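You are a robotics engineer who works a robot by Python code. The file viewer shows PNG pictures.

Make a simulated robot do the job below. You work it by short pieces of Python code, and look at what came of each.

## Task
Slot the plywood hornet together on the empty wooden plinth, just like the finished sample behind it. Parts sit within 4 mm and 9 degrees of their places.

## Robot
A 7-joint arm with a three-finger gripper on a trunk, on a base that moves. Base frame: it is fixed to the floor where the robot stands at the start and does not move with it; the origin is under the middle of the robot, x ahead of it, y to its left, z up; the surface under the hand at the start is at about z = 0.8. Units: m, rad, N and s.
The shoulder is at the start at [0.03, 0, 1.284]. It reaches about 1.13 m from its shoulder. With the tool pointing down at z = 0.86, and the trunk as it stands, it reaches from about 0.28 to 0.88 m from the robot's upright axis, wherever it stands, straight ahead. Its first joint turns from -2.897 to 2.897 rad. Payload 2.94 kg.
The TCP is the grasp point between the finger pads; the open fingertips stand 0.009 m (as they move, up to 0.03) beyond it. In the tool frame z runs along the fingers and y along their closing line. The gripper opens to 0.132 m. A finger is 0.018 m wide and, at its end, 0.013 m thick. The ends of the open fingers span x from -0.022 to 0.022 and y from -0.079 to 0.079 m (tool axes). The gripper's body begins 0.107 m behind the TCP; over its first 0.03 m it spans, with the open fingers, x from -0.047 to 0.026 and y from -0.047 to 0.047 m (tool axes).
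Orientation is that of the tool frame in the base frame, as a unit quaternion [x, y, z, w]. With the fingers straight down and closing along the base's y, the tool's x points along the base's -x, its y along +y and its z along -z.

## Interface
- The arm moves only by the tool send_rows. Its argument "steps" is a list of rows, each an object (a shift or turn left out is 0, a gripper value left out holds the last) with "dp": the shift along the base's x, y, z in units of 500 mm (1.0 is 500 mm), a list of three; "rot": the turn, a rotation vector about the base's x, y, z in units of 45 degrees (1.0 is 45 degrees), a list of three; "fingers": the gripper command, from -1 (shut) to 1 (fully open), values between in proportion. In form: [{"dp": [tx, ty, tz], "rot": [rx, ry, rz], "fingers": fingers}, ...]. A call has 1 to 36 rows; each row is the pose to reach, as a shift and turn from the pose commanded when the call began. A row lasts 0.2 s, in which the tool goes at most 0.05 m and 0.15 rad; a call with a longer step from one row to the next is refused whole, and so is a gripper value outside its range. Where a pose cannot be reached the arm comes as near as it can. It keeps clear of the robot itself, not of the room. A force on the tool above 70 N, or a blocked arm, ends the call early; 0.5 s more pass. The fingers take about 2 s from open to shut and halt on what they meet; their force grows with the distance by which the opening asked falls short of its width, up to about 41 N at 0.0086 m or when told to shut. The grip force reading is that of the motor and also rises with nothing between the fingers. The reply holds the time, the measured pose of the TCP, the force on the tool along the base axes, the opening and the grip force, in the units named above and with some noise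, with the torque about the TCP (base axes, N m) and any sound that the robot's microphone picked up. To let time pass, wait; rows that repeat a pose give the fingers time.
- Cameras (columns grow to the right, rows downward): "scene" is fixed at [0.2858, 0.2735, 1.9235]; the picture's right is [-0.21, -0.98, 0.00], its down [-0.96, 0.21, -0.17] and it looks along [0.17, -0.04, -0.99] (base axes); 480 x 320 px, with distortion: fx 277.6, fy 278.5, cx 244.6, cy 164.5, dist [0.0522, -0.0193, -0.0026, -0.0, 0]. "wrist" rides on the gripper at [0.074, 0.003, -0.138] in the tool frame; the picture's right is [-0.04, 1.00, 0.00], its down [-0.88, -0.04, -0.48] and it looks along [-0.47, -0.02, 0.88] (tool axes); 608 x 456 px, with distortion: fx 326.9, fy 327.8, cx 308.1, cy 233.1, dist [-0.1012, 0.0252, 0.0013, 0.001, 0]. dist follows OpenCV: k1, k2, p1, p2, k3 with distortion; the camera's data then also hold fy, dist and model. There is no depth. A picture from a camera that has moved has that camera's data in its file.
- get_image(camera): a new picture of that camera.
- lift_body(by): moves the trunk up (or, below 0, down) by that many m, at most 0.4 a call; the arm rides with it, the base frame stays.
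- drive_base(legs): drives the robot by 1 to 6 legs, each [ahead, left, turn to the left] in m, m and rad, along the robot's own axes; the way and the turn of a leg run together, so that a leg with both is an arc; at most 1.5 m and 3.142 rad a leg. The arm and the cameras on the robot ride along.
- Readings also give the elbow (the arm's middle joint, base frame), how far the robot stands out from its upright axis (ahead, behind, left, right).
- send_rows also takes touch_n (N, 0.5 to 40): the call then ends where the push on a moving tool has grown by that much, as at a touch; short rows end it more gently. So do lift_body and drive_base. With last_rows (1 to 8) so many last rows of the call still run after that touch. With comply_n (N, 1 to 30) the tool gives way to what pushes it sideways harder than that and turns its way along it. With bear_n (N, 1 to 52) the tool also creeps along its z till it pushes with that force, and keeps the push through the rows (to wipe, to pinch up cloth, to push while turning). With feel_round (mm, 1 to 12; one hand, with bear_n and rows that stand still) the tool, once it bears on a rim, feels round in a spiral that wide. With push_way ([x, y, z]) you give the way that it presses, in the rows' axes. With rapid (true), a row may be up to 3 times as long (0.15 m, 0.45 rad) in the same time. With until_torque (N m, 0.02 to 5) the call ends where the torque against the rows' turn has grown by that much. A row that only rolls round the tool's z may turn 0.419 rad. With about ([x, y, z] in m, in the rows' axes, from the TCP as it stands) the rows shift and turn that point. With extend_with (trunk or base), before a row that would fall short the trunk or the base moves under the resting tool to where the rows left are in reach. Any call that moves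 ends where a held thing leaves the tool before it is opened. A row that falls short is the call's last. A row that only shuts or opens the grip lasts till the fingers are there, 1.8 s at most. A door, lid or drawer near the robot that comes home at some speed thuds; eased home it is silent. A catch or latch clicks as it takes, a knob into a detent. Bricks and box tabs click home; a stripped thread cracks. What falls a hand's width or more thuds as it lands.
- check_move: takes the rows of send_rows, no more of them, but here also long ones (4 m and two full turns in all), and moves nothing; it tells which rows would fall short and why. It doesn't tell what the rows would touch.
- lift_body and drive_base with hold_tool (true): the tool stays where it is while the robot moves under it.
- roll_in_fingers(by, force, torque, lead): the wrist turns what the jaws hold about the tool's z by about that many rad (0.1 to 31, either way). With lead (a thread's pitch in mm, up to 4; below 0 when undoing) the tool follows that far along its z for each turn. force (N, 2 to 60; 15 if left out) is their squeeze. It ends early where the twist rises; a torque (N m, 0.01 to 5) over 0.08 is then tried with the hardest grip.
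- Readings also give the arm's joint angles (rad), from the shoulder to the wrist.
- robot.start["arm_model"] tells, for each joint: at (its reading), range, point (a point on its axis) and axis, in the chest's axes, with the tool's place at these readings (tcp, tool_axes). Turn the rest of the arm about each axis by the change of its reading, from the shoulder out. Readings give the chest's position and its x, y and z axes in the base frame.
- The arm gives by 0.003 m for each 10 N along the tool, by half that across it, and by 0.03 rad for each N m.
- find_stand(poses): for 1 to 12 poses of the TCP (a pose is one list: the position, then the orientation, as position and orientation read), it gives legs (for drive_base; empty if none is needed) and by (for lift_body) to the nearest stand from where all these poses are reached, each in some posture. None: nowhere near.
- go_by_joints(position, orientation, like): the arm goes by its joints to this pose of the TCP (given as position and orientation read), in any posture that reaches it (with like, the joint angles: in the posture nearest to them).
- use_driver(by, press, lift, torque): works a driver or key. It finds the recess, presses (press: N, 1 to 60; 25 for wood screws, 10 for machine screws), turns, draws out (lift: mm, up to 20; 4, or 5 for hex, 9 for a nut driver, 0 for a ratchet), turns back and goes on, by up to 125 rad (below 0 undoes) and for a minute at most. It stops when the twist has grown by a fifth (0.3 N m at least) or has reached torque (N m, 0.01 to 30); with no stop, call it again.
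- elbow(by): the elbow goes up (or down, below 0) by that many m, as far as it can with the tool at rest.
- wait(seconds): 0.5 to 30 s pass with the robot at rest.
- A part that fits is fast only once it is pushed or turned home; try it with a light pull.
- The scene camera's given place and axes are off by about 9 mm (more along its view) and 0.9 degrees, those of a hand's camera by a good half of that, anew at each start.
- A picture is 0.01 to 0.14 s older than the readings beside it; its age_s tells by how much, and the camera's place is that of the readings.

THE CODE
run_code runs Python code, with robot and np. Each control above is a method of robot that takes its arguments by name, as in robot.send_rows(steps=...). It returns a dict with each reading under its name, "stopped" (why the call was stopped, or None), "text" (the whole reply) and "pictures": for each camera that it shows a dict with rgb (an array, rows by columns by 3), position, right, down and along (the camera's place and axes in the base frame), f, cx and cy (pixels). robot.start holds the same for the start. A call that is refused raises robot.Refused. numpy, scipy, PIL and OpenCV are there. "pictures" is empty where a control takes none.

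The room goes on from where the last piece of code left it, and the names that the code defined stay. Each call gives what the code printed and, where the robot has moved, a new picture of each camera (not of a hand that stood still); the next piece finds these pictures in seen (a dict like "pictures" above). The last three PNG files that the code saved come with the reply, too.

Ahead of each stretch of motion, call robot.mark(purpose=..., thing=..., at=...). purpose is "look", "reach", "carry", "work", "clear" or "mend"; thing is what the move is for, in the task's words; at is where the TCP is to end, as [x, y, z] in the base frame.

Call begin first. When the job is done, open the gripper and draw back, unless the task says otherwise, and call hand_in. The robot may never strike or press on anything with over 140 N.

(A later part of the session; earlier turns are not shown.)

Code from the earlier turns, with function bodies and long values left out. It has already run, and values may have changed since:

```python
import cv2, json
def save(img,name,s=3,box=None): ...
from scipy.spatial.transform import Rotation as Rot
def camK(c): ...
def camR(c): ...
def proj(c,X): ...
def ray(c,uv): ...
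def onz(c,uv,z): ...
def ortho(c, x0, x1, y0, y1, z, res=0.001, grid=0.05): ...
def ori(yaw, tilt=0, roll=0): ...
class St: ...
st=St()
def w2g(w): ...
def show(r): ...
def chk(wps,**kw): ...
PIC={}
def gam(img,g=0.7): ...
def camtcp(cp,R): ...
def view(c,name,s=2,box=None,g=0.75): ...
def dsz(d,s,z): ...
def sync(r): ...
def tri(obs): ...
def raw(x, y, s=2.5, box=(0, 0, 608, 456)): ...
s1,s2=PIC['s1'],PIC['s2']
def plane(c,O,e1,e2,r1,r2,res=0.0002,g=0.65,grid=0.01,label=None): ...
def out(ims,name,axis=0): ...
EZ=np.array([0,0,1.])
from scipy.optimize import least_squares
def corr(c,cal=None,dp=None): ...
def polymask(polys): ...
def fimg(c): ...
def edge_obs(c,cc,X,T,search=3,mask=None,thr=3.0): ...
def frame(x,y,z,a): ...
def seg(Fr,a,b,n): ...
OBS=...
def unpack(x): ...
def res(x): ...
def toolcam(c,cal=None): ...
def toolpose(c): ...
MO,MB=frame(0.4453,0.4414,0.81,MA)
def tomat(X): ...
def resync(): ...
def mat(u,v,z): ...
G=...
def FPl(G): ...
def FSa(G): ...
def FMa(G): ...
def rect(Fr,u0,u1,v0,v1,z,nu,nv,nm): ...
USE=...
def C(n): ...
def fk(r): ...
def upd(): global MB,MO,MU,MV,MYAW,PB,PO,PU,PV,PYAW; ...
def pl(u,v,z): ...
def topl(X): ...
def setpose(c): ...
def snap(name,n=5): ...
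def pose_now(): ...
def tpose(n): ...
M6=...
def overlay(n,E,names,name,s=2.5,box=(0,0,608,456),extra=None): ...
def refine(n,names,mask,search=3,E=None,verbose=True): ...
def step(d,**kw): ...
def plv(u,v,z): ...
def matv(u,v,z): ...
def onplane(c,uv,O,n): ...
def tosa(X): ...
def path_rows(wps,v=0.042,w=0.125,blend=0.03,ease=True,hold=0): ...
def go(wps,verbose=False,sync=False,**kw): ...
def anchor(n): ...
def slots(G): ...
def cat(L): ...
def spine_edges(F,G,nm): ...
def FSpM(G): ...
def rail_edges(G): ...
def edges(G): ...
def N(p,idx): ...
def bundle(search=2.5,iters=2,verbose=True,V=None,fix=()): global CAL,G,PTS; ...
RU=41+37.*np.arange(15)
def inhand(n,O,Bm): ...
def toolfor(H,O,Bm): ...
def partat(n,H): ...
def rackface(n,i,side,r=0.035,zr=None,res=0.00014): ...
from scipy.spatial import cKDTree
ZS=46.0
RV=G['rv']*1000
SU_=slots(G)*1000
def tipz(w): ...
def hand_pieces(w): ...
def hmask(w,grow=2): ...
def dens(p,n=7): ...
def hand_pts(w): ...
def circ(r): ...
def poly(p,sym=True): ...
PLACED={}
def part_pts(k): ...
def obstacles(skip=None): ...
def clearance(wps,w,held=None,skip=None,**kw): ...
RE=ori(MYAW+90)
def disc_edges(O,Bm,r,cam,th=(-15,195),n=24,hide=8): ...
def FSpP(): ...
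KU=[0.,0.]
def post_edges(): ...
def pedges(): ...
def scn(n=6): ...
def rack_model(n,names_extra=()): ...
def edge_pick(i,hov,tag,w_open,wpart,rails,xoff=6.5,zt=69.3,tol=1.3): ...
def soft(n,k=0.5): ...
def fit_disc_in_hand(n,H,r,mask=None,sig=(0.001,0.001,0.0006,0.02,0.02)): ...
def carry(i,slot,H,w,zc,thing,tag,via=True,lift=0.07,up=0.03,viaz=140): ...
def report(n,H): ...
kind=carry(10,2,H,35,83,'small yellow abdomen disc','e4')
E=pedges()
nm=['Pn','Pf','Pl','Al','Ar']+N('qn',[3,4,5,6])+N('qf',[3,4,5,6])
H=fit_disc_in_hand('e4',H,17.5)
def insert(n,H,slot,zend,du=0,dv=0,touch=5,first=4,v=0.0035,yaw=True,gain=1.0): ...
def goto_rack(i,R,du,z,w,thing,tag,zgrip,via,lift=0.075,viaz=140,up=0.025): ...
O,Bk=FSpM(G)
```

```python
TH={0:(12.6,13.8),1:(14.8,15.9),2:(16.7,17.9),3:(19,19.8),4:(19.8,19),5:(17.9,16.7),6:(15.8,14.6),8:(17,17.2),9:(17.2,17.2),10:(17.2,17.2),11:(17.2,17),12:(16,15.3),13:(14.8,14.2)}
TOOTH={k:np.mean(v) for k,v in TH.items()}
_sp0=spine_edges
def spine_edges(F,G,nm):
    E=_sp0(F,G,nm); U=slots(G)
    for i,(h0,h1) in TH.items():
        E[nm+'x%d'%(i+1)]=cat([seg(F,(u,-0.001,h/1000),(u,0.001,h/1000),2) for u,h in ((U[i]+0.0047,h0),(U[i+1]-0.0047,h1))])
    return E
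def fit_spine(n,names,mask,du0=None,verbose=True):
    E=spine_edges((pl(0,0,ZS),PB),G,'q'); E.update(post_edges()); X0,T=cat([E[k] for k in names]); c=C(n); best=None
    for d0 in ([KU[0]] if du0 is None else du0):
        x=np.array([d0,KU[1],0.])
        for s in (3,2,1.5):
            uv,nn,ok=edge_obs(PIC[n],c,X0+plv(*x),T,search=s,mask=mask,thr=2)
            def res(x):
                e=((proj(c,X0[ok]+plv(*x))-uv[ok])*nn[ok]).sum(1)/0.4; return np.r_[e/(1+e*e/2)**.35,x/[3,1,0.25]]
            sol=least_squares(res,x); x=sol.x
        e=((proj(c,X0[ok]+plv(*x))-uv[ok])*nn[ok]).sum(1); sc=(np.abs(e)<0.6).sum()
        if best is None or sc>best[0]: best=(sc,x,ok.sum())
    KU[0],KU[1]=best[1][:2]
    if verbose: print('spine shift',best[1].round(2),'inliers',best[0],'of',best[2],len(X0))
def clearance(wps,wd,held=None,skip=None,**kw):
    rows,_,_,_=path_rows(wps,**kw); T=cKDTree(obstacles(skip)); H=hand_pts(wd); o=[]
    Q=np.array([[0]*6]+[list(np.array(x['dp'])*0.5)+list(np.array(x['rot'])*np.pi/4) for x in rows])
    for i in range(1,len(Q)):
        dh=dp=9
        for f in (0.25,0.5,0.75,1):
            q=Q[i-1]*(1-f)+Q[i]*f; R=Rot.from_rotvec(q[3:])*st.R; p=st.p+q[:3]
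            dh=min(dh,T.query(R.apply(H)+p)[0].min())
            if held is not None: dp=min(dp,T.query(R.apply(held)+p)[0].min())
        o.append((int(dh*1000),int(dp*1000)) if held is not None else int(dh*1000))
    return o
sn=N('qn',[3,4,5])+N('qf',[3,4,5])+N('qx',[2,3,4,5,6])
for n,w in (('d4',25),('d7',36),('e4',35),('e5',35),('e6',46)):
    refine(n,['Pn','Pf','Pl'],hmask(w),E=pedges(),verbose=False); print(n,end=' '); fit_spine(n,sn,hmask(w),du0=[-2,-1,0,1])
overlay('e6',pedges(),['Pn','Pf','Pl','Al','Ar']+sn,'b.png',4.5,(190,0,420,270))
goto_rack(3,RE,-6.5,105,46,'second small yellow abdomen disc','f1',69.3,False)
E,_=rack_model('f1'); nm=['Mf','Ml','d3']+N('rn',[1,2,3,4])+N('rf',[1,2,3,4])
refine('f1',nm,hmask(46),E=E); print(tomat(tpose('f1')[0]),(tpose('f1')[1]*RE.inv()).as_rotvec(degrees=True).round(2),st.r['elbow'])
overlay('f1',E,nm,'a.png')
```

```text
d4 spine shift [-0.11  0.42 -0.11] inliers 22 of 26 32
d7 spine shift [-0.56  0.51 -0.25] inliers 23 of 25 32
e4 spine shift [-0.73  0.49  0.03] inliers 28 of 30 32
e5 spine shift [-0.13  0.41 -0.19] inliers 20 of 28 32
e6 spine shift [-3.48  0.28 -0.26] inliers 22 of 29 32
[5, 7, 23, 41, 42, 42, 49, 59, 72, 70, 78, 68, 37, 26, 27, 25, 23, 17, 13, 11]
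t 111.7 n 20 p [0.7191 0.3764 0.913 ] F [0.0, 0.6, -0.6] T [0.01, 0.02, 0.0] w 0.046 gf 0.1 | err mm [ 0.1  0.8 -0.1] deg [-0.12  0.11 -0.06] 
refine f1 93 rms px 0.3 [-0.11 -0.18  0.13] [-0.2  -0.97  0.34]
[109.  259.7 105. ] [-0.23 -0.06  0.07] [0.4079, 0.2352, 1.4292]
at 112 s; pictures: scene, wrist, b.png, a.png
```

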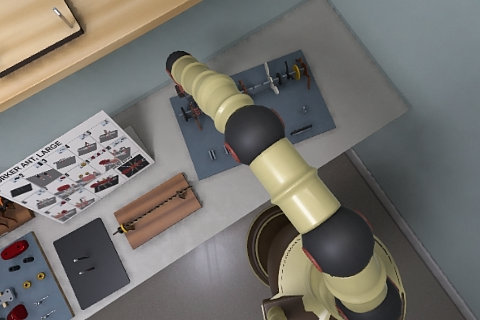

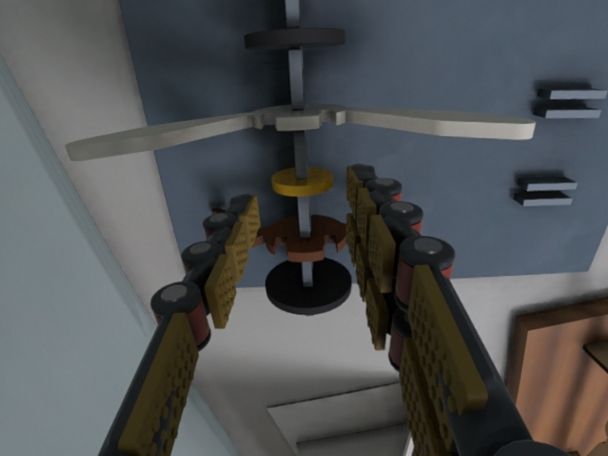

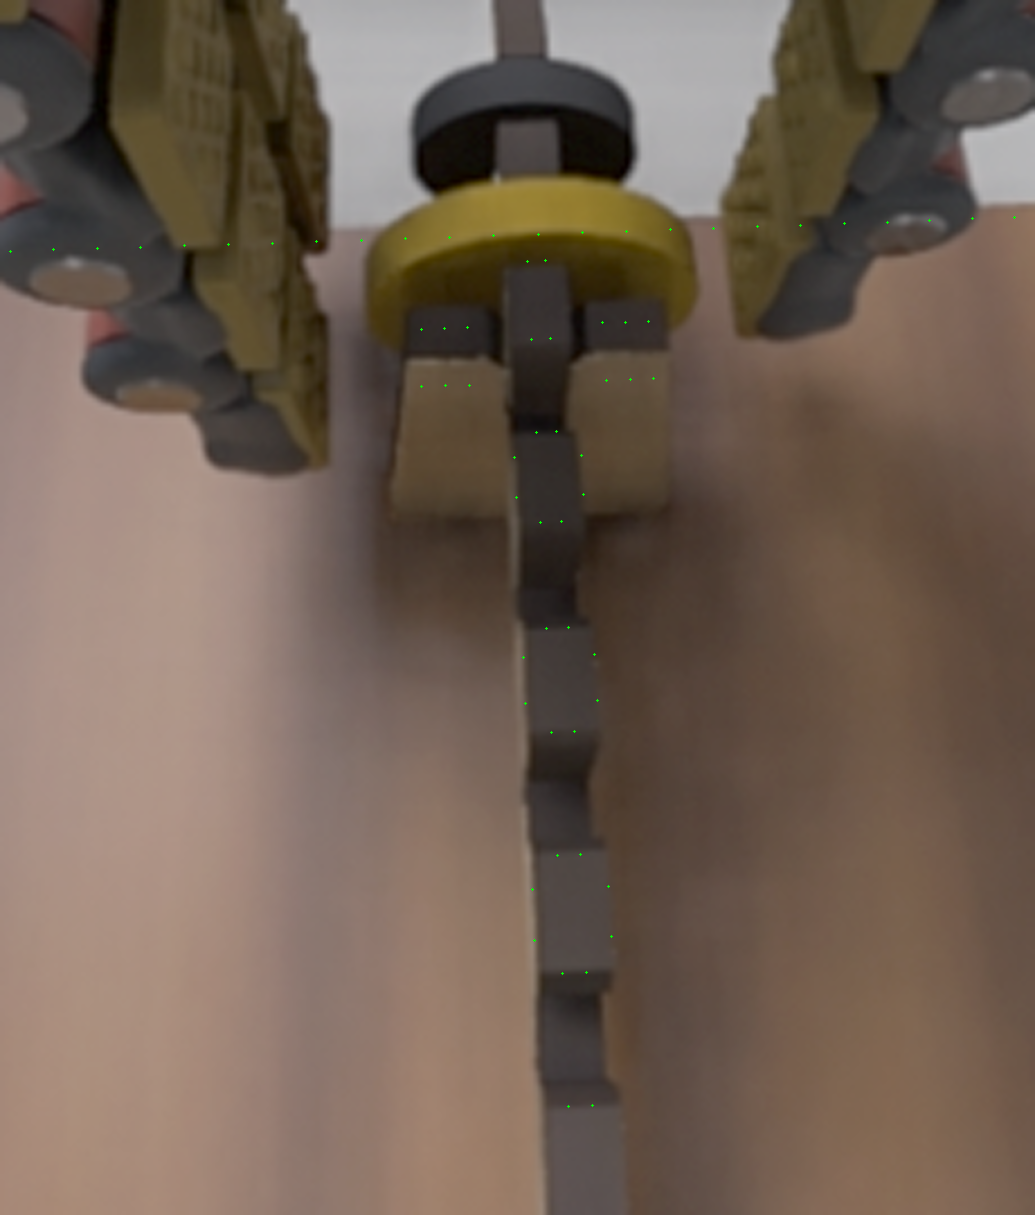

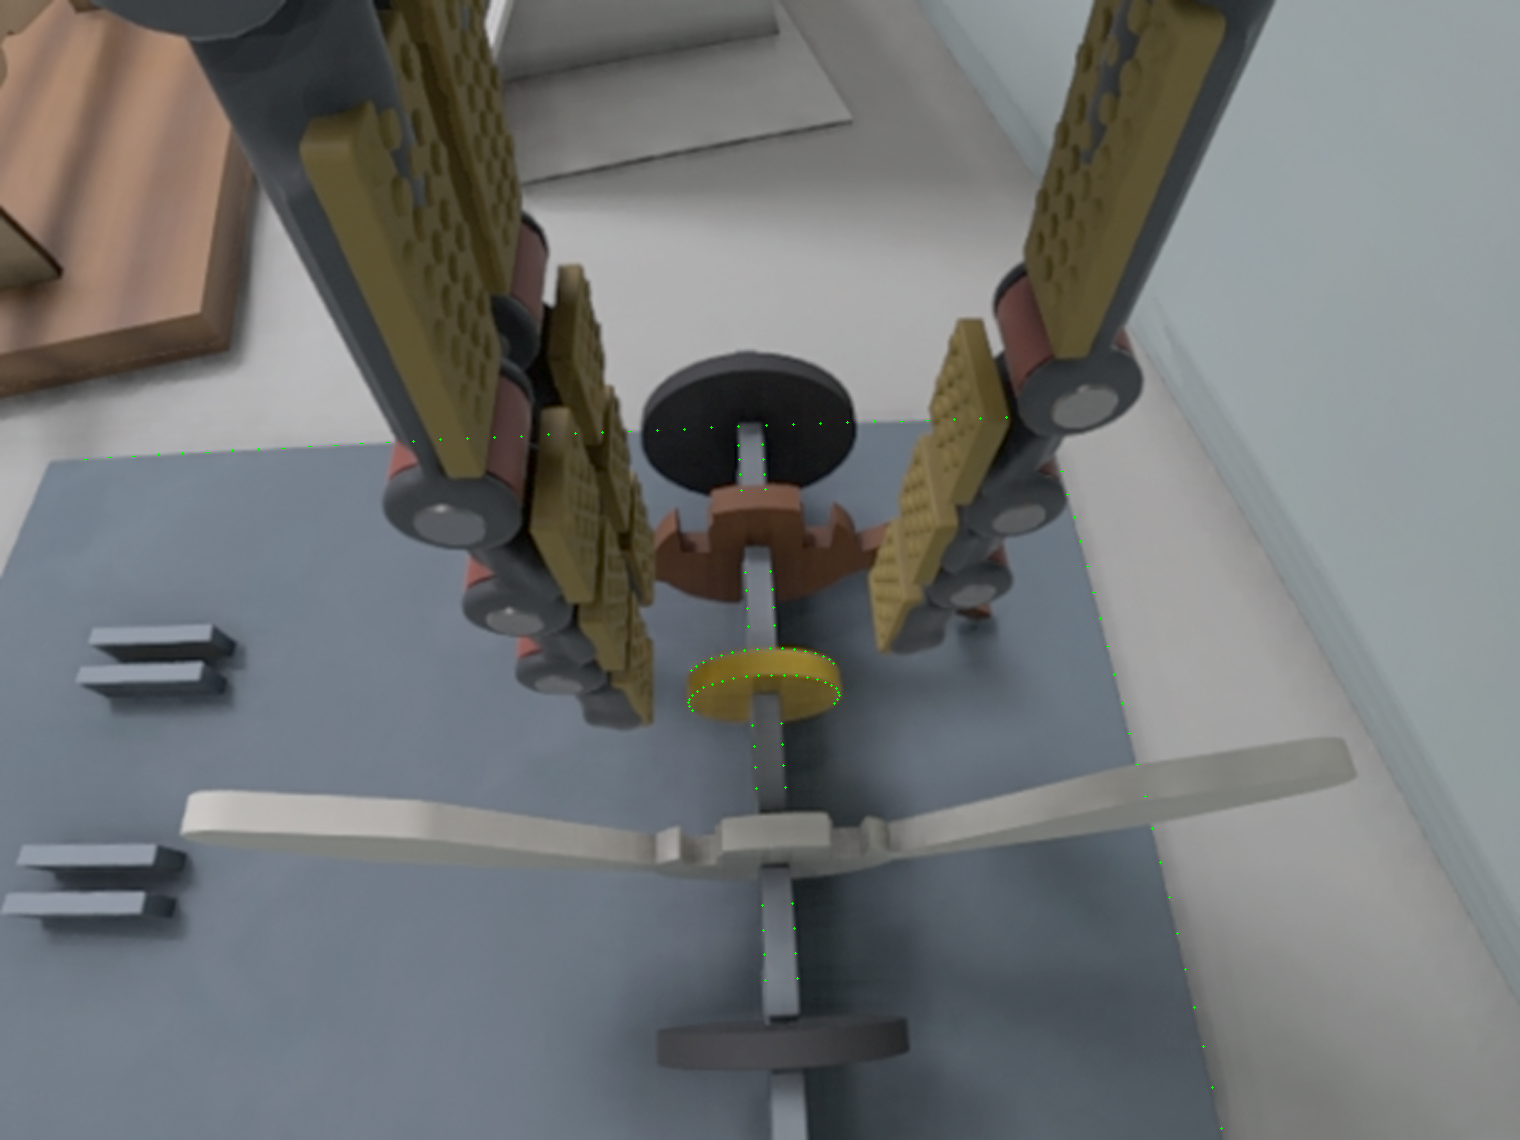

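```python
def mask_pieces(w):
    t=tipz(w); h=w/2; P_=[]
    for s,xr in ((-1,(-9,9)),(1,(-22,22))):
        P_.append([(x,s*y,z) for x in xr for y,z in ((h,t),(h+12,t),(h+1,t-25),(h+14,t-25))])
        xr2=(xr[0]-1,xr[1]+1)
        P_.append([(x,s*y,z) for x in xr2 for y,z in ((h+1,t-25),(h+17,t-25),(h+2,t-70),(h+19,t-70))])
        P_.append([(x,s*y,z) for x in xr for y,z in ((h+4,t-70),(h+16,t-70),(min(14+h*0.5,30),-100),(24+h*0.5,-100))])
    return [np.array(p,float)/1000 for p in P_]
_MC={}
def hmask(w,grow=3):
    if w in _MC: return _MC[w]
    m=np.zeros((456,608),np.uint8); t=toolcam(s1)
    for p in mask_pieces(w):
        a=np.linspace(0,1,8)[:,None,None,None]; q=(p[None,:,None]*a+p[None,None]*(1-a)).reshape(-1,3)
        uv=proj(t,q); uv=uv[uv[:,0]>-5000]
        cv2.fillConvexPoly(m,cv2.convexHull(uv.round().astype(np.int32)),1)
    _MC[w]=cv2.dilate(m,np.ones((2*grow+1,2*grow+1),np.uint8)).astype(bool); return _MC[w]
ims=[]
for n,w in (('f1',46),('c3',6)):
    im=gam(PIC[n]['rgb'],0.6).copy(); m=hmask(w); im[m&~cv2.erode(m.astype(np.uint8),np.ones((3,3),np.uint8)).astype(bool)]=(0,255,0); ims.append(im[::-1,::-1])
save(np.concatenate(ims,1),'a.png',1.25)
USE['d4']=(hmask(25),['Pn','Pf','Pl']); USE['e4']=(hmask(35),['Pn','Pf','Pl']); USE['d7']=(hmask(36),['Pn','Pf','Pl']); USE['d5']=(hmask(25),['Pn','Pf','Pl']); USE['e6']=(hmask(46),['Pn','Pf','Pl'])
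USE['f1']=(hmask(46),['Mf','Ml','Pr']+N('rn',[1,2,3,4])+N('rf',[1,2,3,4])); USE['c3']=(M6,['Pn','Pf']); USE['b4']=(M6,['Pn','Pf','Pr','Mbl','Mbn']); USE['a6']=(M6,['Pn','Pf','Pl','Pr'])
OBS['board_br']['c3']=raw(1397,949); OBS['board_bl']['d4']=raw(1083,272)
for n in ('d4','e4','d7','d5','e6'): refine(n,['Pn','Pf','Pl'],USE[n][0],search=4.5)
bundle(2.5,2,fix=('k1','k9','k14','kp'))
```

```text
refine d4 48 rms px 0.15 [ 0.06 -0.04 -0.03] [ 0.18  0.49 -0.3 ]
refine e4 40 rms px 0.18 [-0.01 -0.05 -0.01] [ 0.36 -0.02  0.  ]
refine d7 38 rms px 0.16 [ 0.07 -0.07 -0.01] [ 0.61  0.47 -0.23]
refine d5 38 rms px 0.11 [-0.03 -0.11 -0.03] [ 0.95 -0.39  0.22]
refine e6 34 rms px 0.12 [ 0.05 -0.02 -0.04] [ 0.16  0.52 -0.46]
cal [-0.005 -0.078  0.305] [ 3.41 -0.43  9.1 ] sd [0.034 0.03  0.026] [0.12 0.45 0.71] cam in tool [  69.4    6.2 -129.4]
{'px': 0.36477, 'py': 0.61926, 'pa': 0.34201, 'sx': 0.46508, 'sy': 1.25821, 'sa': 0.34896, 'pz': 0.82508, 'L': 0.29976, 'W': 0.15974, 'us': 0.11, 'sl': 0.03667, 'sw': 0.00637, 'mx': 0.44527, 'my': 0.44215, 'ma': 0.15706, 'mz': 0.80854, 'mL': 0.59941, 'mW': 0.36958, 'fz': 0.00581, 'fy': 0.06618, 'fw': 0.01771, 'mt': 0.00618, 'ku': 0.38963, 'kv': 0.11006, 'kz': 0.02733, 'ka': 0.00097, 'kw': 0.00634, 'rv': 0.25968, 'rz': 0.06125, 'rt': 0.00619}
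mat1 [ 0.01 -0.01  0.06] [-0.2   0.21  0.29] rms 0.19 [0.2, 0.0, -0.1, 0.1]
mat2 [-0.03 -0.    0.03] [-0.68  0.4   0.19] rms 0.13 [-0.4, 0.0, -0.4, 0.1, 0.2, -1.2, 0.0, -0.3, -0.1, 0.0, 0.1, 0.2]
s0 [-0.06 -0.06  0.06] [ 0.22 -0.48  0.7 ] rms 0.11 [-0.0, 0.2, 0.4, 0.1, 0.3, 0.3, 0.0, -0.3, -0.0, 0.1, 0.0, -0.0]
s1 [0.17 0.   0.06] [-0.1   0.56  0.72] rms 0.42 [0.0, -0.1, -0.3, 0.8, -0.1, 0.3, -0.1, 0.2, -0.1, 0.1, 0.1, -0.3, -0.1, 0.3, 0.1, -0.3, 0.0, -0.2]
s2 [ 0.01  0.06 -0.11] [-0.2  -0.76 -0.58] rms 0.67 [-0.3, -0.0, 0.1, 0.2, -0.0, -0.1, 0.0, 0.0, -0.1, -0.4, -0.1, -0.4, -0.1, -0.3, -0.0, -0.2, 0.0, 0.5, -0.1, -0.2, 0.0, 0.4, 0.0, 0.2]
p1 [0.02 0.11 0.04] [-0.36 -0.05  0.29] rms 0.14 [-0.1, 0.1, 0.3, 0.3, 0.7, 0.2]
a1 [ 0.02 -0.01 -0.02] [ 0.02 -0.29  0.2 ] rms 0.15 [0.3, 0.1, -0.1, 0.5, -0.2, 0.1, 0.0, 0.4, 0.1, -0.2, 0.2, -0.1, -0.1, -0.1, -0.1, 0.1, -0.4, -0.2]
a2 [ 0.02 -0.    0.02] [-0.17  0.75 -0.65] rms 0.15 []
a3 [-0.05  0.01 -0.02] [ 0.73 -0.31 -0.54] rms 0.12 [0.2, -0.5, 0.0, 0.2, 0.1, 0.2, -0.3, 0.0, 0.3, 0.3]
a4 [-0.    0.03 -0.01] [0.03 0.74 0.41] rms 0.13 [-0.9, 0.0, 0.1, 0.1]
b1 [-0.03 -0.01  0.  ] [ 0.24  0.09 -0.61] rms 0.22 [0.1, 0.4, -0.2, -0.4, -0.2, 0.2, 0.0, -0.3, 0.0, -0.0, 0.4, -0.3, 0.0, -0.0]
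b2 [ 0.01 -0.02  0.02] [-0.09  0.03  0.03] rms 0.09 []
b3 [-0.02 -0.05 -0.08] [ 0.24 -0.09 -0.11] rms 0.36 [0.0, -0.5, -1.0, 1.1, 0.1, 0.3]
a5 [-0.03 -0.02 -0.04] [-0.2  -0.16  0.12] rms 0.12 []
c1 [-0.09 -0.06  0.13] [ 0.08 -0.32 -0.62] rms 0.28 [0.6, 0.3, 0.1, -0.3, 0.2, -0.2, -0.1, -0.2, 0.1, -0.1]
d4 [ 0.08  0.   -0.  ] [-0.17  0.45 -0.26] rms 0.15 [0.1, 0.2]
e4 [-0.01 -0.   -0.  ] [0.01 0.   0.03] rms 0.19 []
d7 [ 0.06 -0.03 -0.  ] [ 0.21  0.52 -0.19] rms 0.16 []
d5 [-0.03 -0.07 -0.02] [ 0.54 -0.34  0.26] rms 0.11 []
e6 [ 0.06  0.03 -0.03] [-0.28  0.72 -0.43] rms 0.31 []
f1 [-0.06  0.02  0.17] [ 0.21 -0.88  0.33] rms 0.32 []
c3 [-0.07  0.04 -0.01] [ 0.15 -0.67  0.19] rms 0.13 [0.5, -0.6]
b4 [ 0.09 -0.03 -0.12] [-0.01  0.14  0.1 ] rms 0.37 []
a6 [-0.04 -0.01 -0.02] [-0.23 -0.25  0.14] rms 0.14 []
fing [ 0.  -0.5  0.  -0.1  0.6  0.   0.1 -0.2 -0.   0.7 -0.6  0.3  0.2]
at 112 s; pictures: a.png
```

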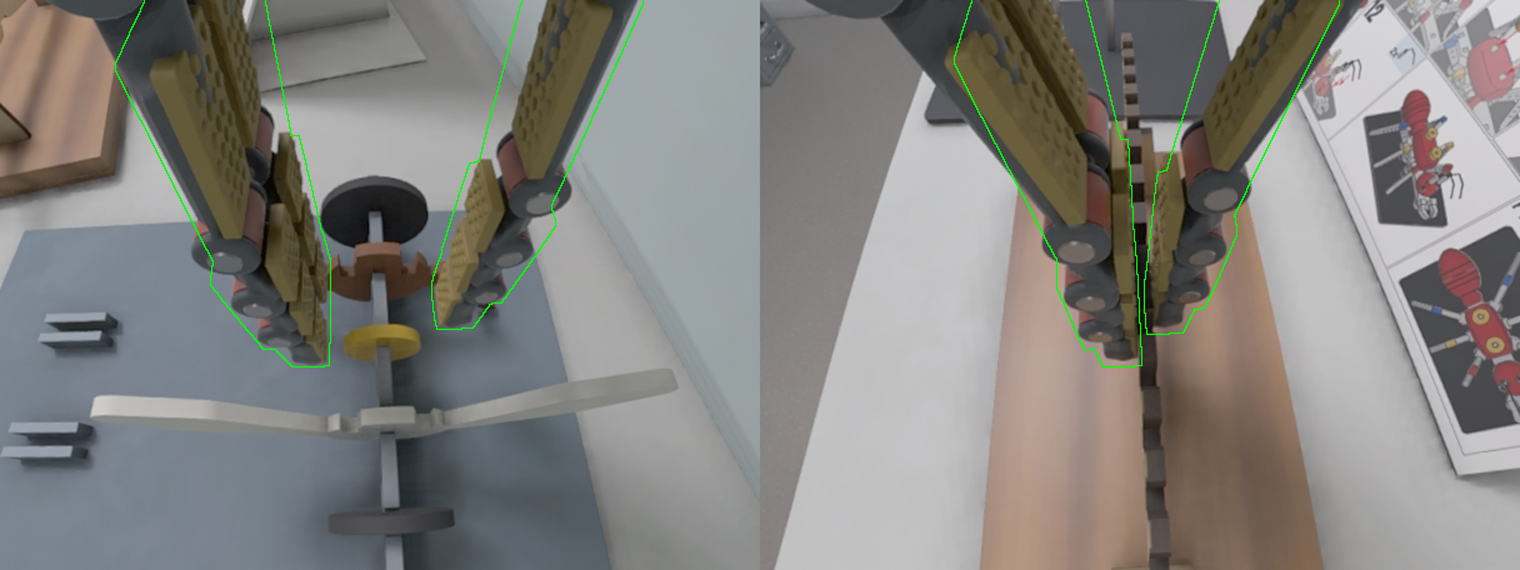

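```python
ims=[]
for n in ('d4','d7','e4','e5','e6'):
    ims.append(plane(C(n),PO,PV,-PU,(-0.14,0.12),(0.135,0.225),0.0003,label=n,grid=0.01))
out([np.concatenate(ims[:3],0),np.concatenate(ims[3:]+[ims[0]*0],0)],'a.png',1)
```

```text
at 112 s; pictures: a.png
```

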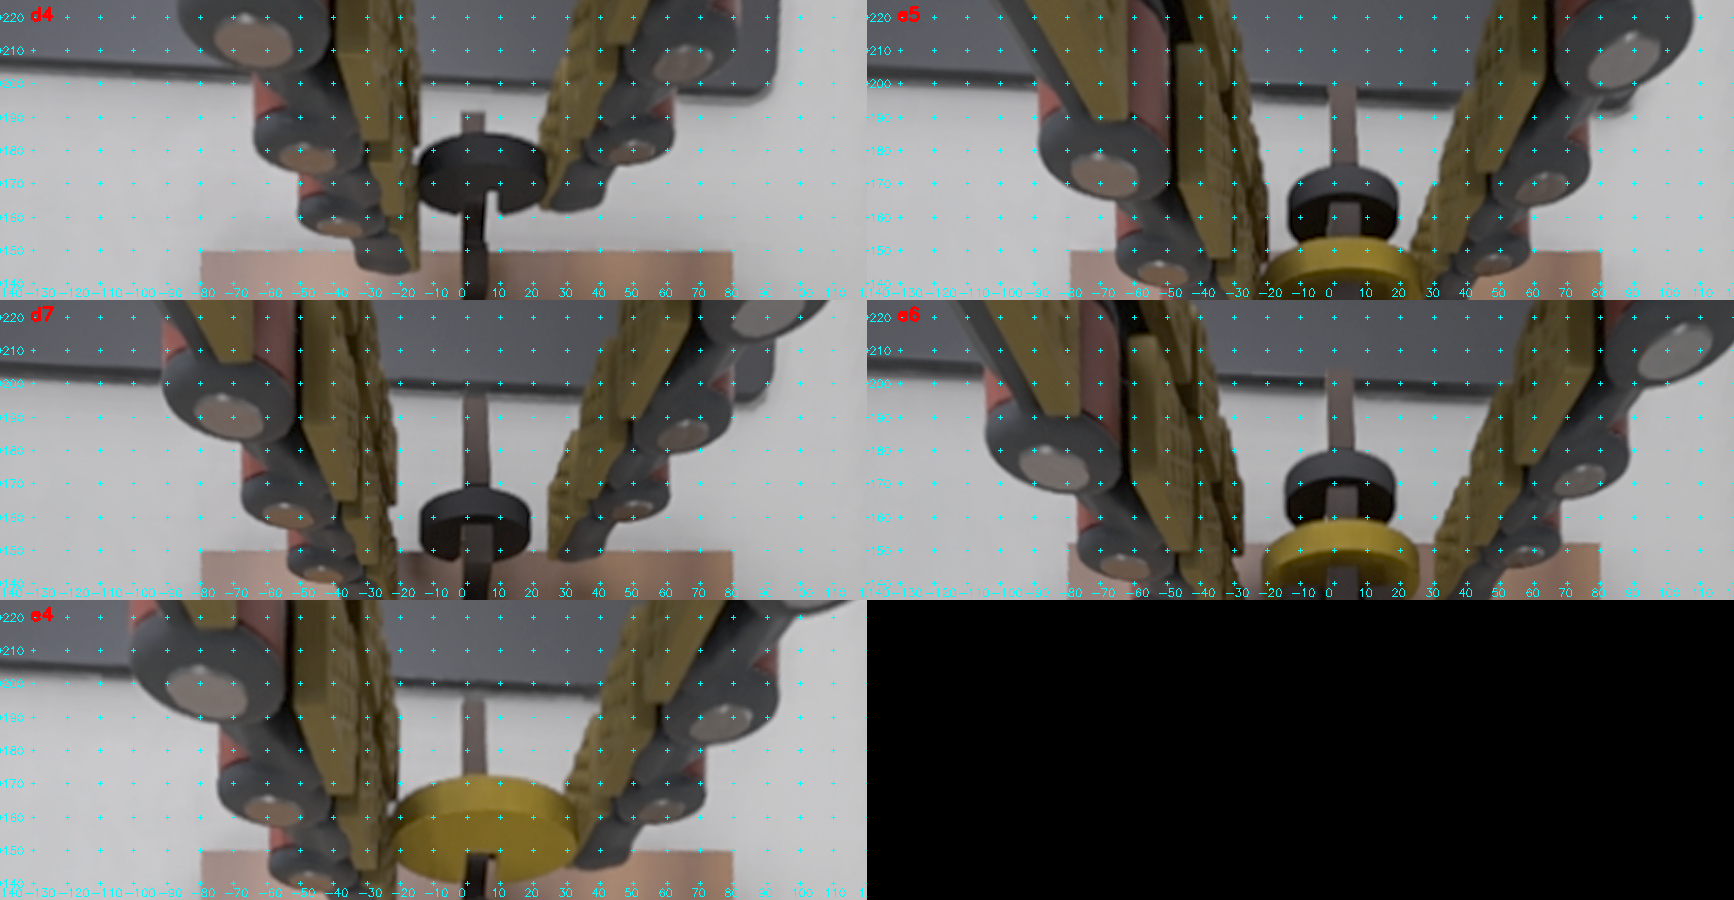

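```python
USE.pop('e6'); RV=G['rv']*1000; ZR=G['rz']*1000-10; KU[0]=-1.3; KU[1]=0.3
def edge_pick(i,hov,tag,w_open,wpart,rails,xoff=6.5,zt=69.3,tol=1.5,extra=['Mf']):
    soft(hov,0.6); want=np.array([RU[i-1]-xoff,RV])
    r=go([(mat(*want,zt),RE,None)],v=0.010,touch_n=6)
    n=tag+'2'; snap(n); E,_=rack_model(n); nm=extra+[k for k in E if k[0]=='d' and k[1:].isdigit()]+N('rn',rails)+N('rf',rails)
    refine(n,nm,hmask(w_open),E=E); got=tomat(tpose(n)[0]); print(got)
    i1=overlay(n,E,nm,None,4,(215,70,400,300))
    if r['stopped'] or np.abs(got[:2]-want).max()>tol:
        out([i1],'a.png'); return None
    r=go([(None,None,w2g((wpart-5)/1000))],ease=False)
    n=tag+'3'; snap(n); refine(n,nm,hmask(wpart),E=E); print(tomat(tpose(n)[0]))
    out([i1,overlay(n,E,nm,None,4,(215,70,400,300))],'a.png',1)
    return inhand(n,mat(RU[i-1],RV,ZR),MB)
E,_=rack_model('f1'); refine('f1',['Mf','Ml','d3']+N('rn',[1,2,3,4])+N('rf',[1,2,3,4]),hmask(46),E=E); print(tomat(tpose('f1')[0]))
H=edge_pick(3,'f1','f',46,35,[1,2,3,4],zt=68.5); print(H and H[0]*1000)
if H:
    soft('f3')
    kind=carry(3,8,H,35,82,'second small yellow abdomen disc','f4',via=False,lift=0.08)
    refine('f4',['Pn','Pf'],hmask(35),E=pedges()); sn=N('qn',[9,10,11,12])+N('qf',[9,10,11,12])+N('qx',[9,10,11,12,3,4,5]); fit_spine('f4',sn,None,du0=[-2,-1,0,1,2])
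    H=fit_disc_in_hand('f4',H,17.5); O,Rk=report('f4',H); E=pedges()
    E['d']=disc_edges(O,Rk.as_matrix(),17.5,C('f4')['position']); overlay('f4',E,['Pn','Pf','Pl','Al','Ar','d']+sn,'b.png',3.2,(150,0,460,400))
```

```text
refine f1 100 rms px 0.3 [-0.05 -0.07  0.15] [-0.14 -0.68 -0.05]
[108.6 259.9 104.3]
t 113.6 n 6 p [0.7183 0.3762 0.8759] F [0.0, 0.2, 0.2] T [0.02, 0.0, 0.01] w 0.046 gf 0.0 | err mm [-0.5  0.6 -1.1] deg [-0.12  0.08 -0.04] 
refine f2 82 rms px 0.35 [-0.06 -0.04  0.11] [-0.19  0.1  -0.28]
[107.8 259.1  67. ]
t 114.6 n 1 p [0.7194 0.3764 0.8757] F [0.4, 0.4, -0.6] T [0.0, -0.01, 0.04] w 0.0351 gf 16.8 | err mm [ 0.7  0.8 -1.4] deg [0.26 0.08 0.04] ['mean force: [0.16, 0.11, -0.09]']
refine f3 68 rms px 0.3 [-0.05 -0.01  0.08] [-0.88 -0.93  0.57]
[108.7 259.3  67.6]
[ 6.35236422 -0.34524423 16.37184638]
[(3, 9), (5, 1), (6, 4), (22, 25), (33, 36), (43, 42), (46, 50), (62, 73), (93, 105), (86, 102), (64, 77), (47, 58), (38, 42), (37, 32), (34, 29), (27, 20), (21, 11), (18, 6), (16, 4)]
t 118.7 n 19 p [0.3577 0.6369 0.924 ] F [0.7, -0.2, -0.4] T [-0.03, 0.01, -0.03] w 0.0349 gf 17.3 | err mm [-0.8  0.2  0.5] deg [ 0.15  0.13 -0.49] 
refine f4 41 rms px 0.12 [-0.01 -0.06 -0.02] [0.37 0.13 0.2 ]
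spine shift [-1.17  0.87  0.31] inliers 20 of 35 44
in-hand shift mm [-0.01 -0.22  0.22] deg [ 0.94 -0.07] 42
part at [-12.7  -0.1  82.9] deg [-0.01  1.1  -0.58]
at 119 s; pictures: scene, wrist, a.png, b.png
```

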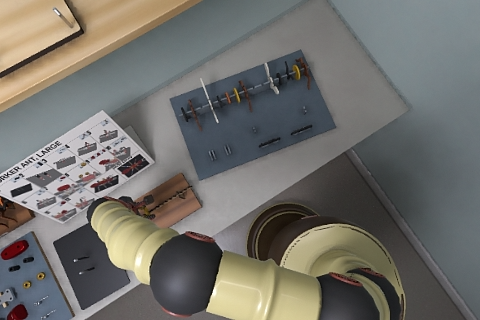

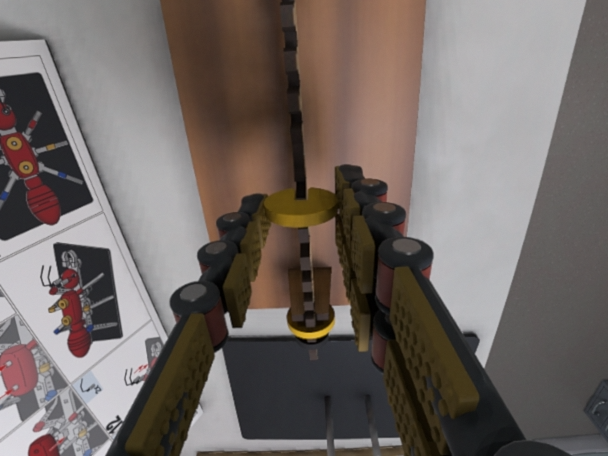

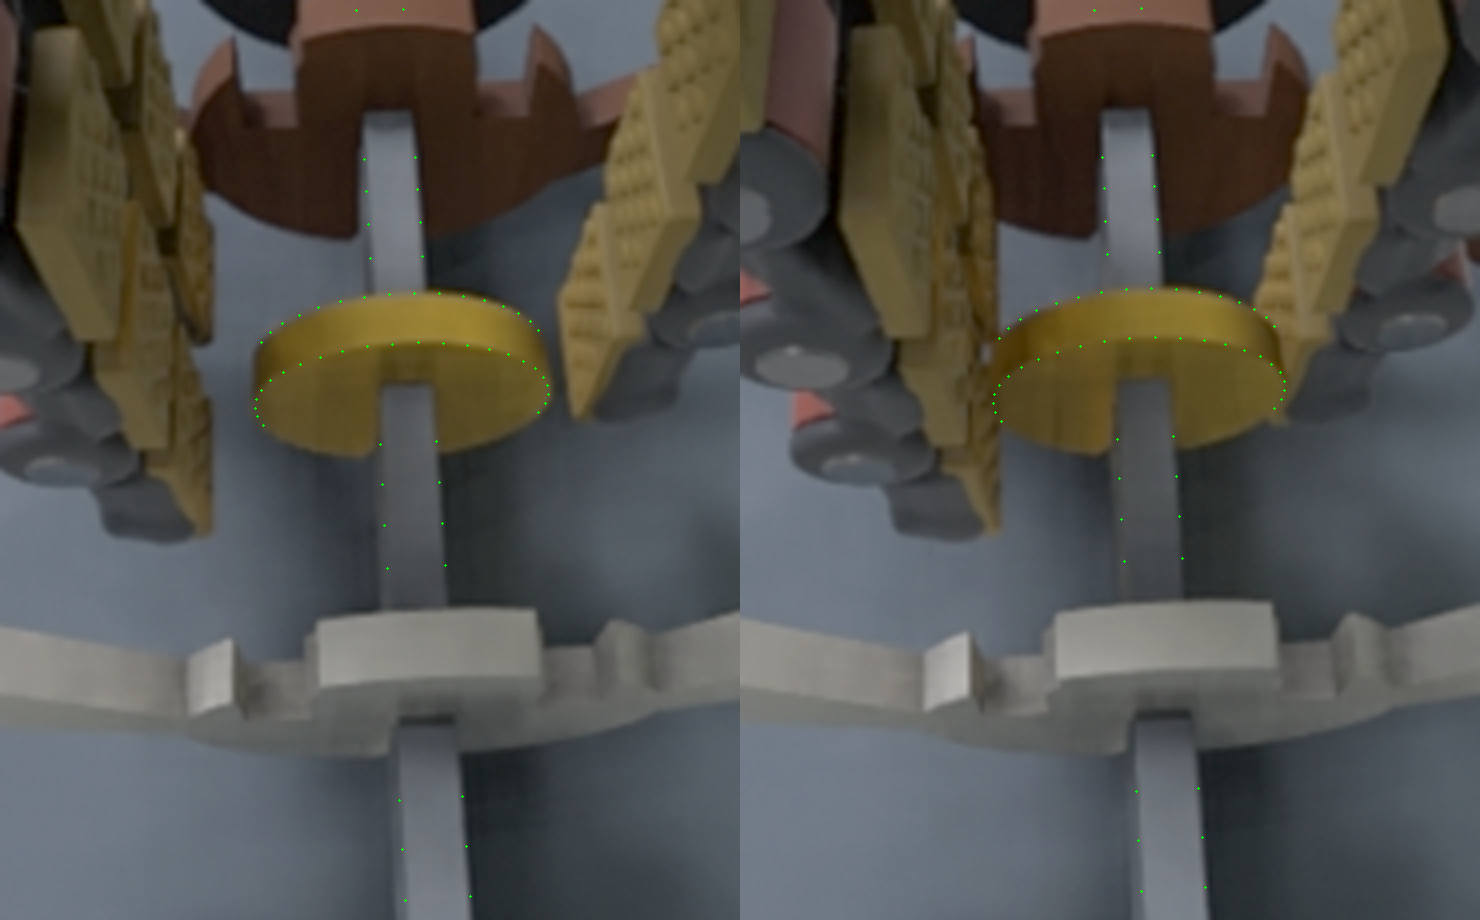

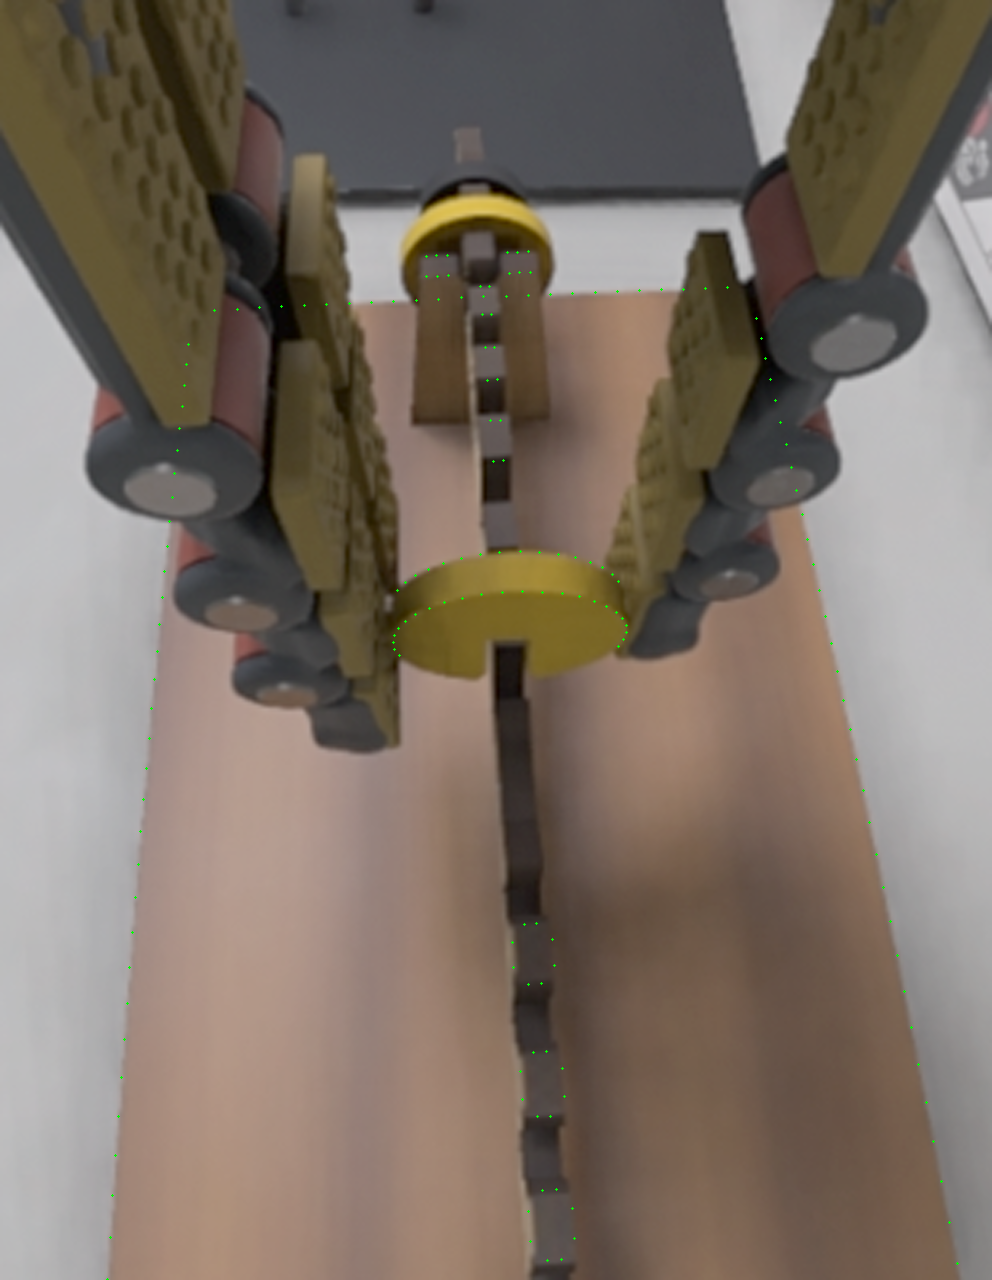

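```python
r=insert('f4',H,8,44.5,du=KU[0],dv=KU[1]*0.9,touch=5)
snap('f5'); refine('f5',['Pn','Pf'],hmask(35),E=pedges()); fit_spine('f5',sn,None,du0=[-2,-1,0,1,2]); O,Rk=report('f5',H); E=pedges()
E['d']=disc_edges(pl(SU_[7]+KU[0],KU[1],ZS),PB,17.5,C('f5')['position']); overlay('f5',E,['Pn','Pf','Pl','Al','Ar','d']+sn,'b.png',3.2,(150,0,460,420))
out([rackface('d1',6,1,res=0.0001),rackface('e3',6,1,res=0.0001)],'a.png',1)
```

```text
correction [0.53 0.88] down 38.4
t 121.6 n 13 p [0.3584 0.637  0.8877] F [0.4, -0.7, 1.3] T [-0.04, 0.0, -0.01] w 0.0349 gf 16.4 | err mm [-1.1  0.4  2.6] deg [ 0.12  0.04 -0.47] 
refine f5 42 rms px 0.14 [-0.02  0.01  0.  ] [-0.19 -0.07  0.42]
spine shift [-1.44  0.36 -0.35] inliers 21 of 25 44
part at [-12.5  -0.2  46.8] deg [-0.02  1.05 -0.08]
at 122 s; pictures: scene, wrist, b.png, a.png
```

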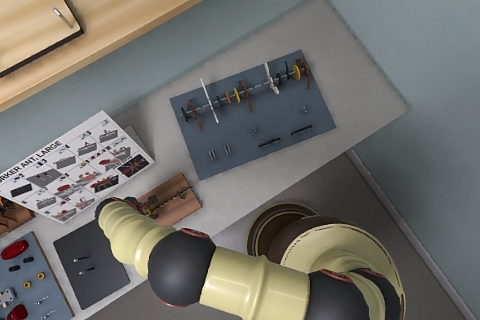

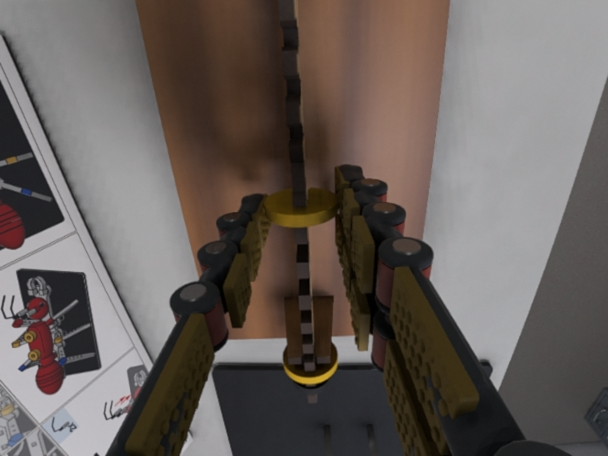

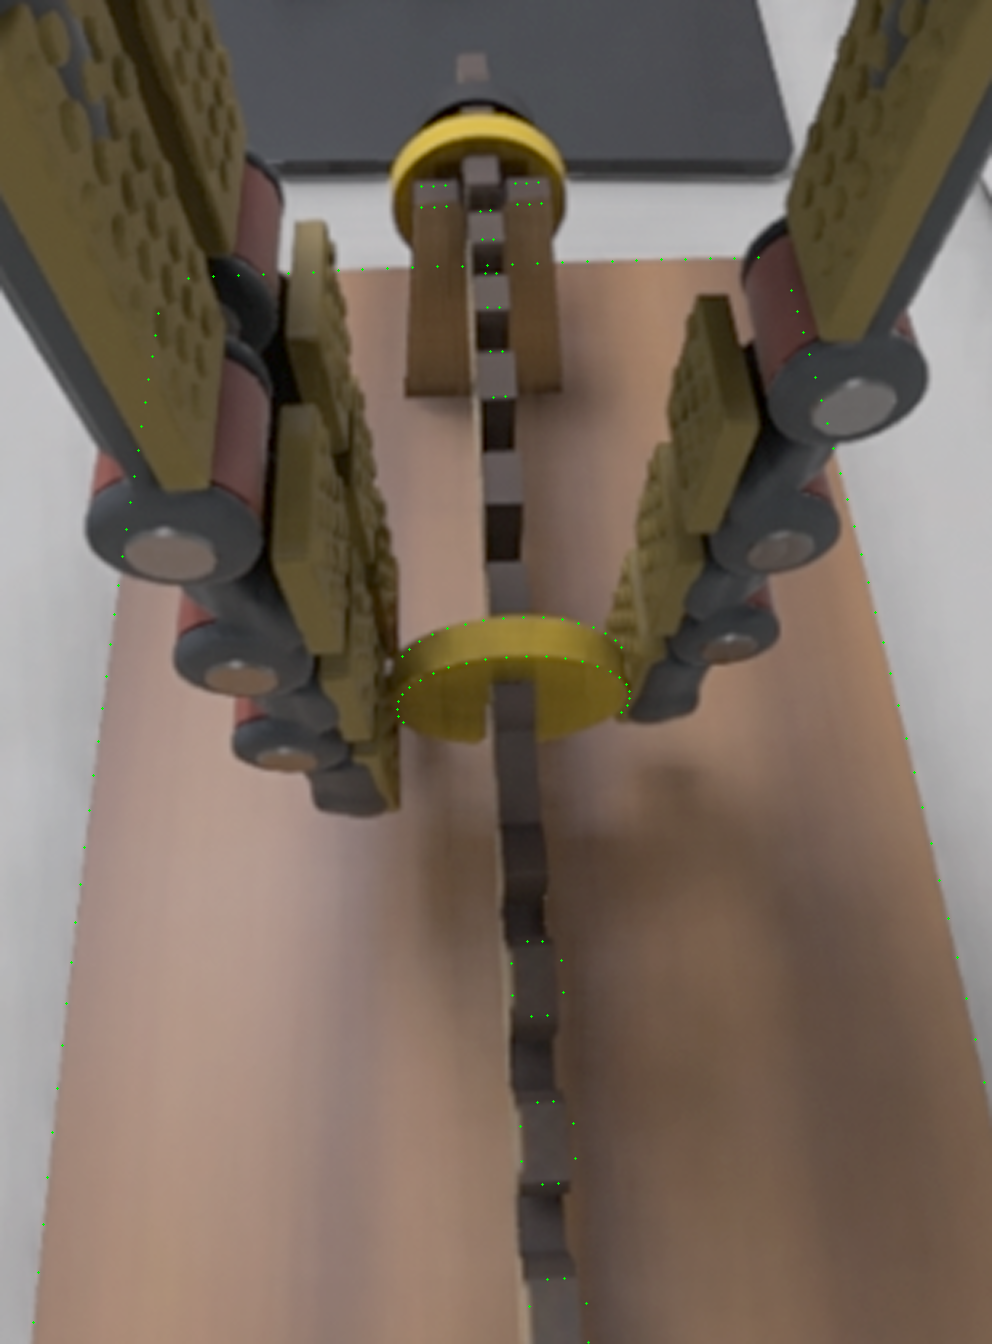

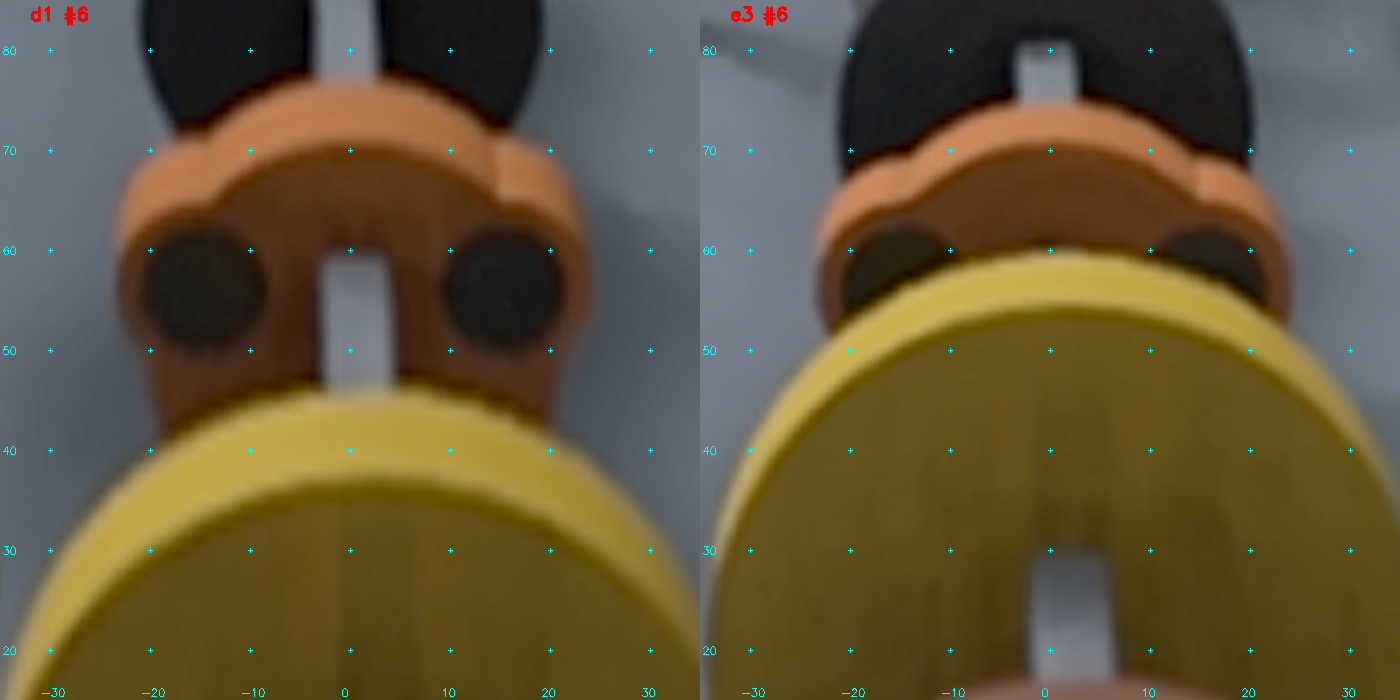

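```python
t=toolcam(s1)
for a,b in (((678,673),(858,593)),((661,605),(885,513)),((632,503),(921,396))):
    f=lambda x: np.r_[proj(t,np.array([13+x[0],x[1],x[2]])/1000)-raw(*a),proj(t,np.array([x[0],-x[1],x[2]])/1000)-raw(*b)]
    s=least_squares(f,[10,12,0]); print('knuckle cap half-width, y, z',s.x.round(1),s.fun.round(1))
PLACED[8]=kind
robot.mark(purpose='clear',thing='second small yellow abdomen disc',at=(st.p+[0,0,0.06]).tolist())
r=go([(st.p+[0,0,0.002],None,w2g(0.046))],ease=False,v=0.001,hold=1)
snap('f6'); st.p=st.p+0.3*(st.pa-st.p)
goto_rack(6,RE,-6.5,113,60,'orange head','g1',73,False,lift=0.11,up=0.045)
def head_edges(O,Bm,cam):
    L=[disc_edges(O,Bm,19.5,cam,th=(52,128),n=10)]
    for s in (-1,1): L.append(disc_edges(O+Bm@np.array([0,s*0.015,0.005]),Bm,8.7,cam,th=(0,80) if s>0 else (100,180),n=6))
    return cat(L)
E,nm=rack_model('g1'); E['h']=head_edges(mat(RU[5],RV,ZR),MB,C('g1')['position']); nm=['Mf','d5','d7','h']+N('rn',[5,6,7,8])+N('rf',[5,6,7,8])
refine('g1',nm,hmask(60),E=E); print(tomat(tpose('g1')[0]))
overlay('g1',E,nm,'a.png')
```

```text
knuckle cap half-width, y, z [ 8.3 15.8 -0.2] [-0.3  0.3 -0.3 -0.3]
knuckle cap half-width, y, z [  9.5  16.  -29.5] [ 0.1 -0.1  0.1  0.1]
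knuckle cap half-width, y, z [  9.4  16.6 -55.2] [-0.  0. -0. -0.]
t 123.1 n 4 p [0.3596 0.6359 0.8876] F [0.6, -0.4, -0.9] T [-0.02, 0.0, 0.02] w 0.0462 gf 0.0 | err mm [ 0.2 -0.6  0.5] deg [ 0.01  0.14 -0.45] 
[11, 13, 29, 54, 75, 80, 78, 78, 82, 91, 102, 81, 47, 27, 24, 25, 38, 40, 39, 31, 27, 25]
t 127.8 n 22 p [0.7351 0.2653 0.9228] F [0.2, -0.9, 0.4] T [0.0, -0.04, -0.02] w 0.0601 gf 0.0 | err mm [-1.  -0.7  1.2] deg [ 0.22  0.02 -0.05] 
refine g1 161 rms px 0.35 [-0.03 -0.02 -0.  ] [ 1.16  0.79 -0.71]
[219.5 259.9 113.5]
at 128 s; pictures: scene, wrist, a.png
```

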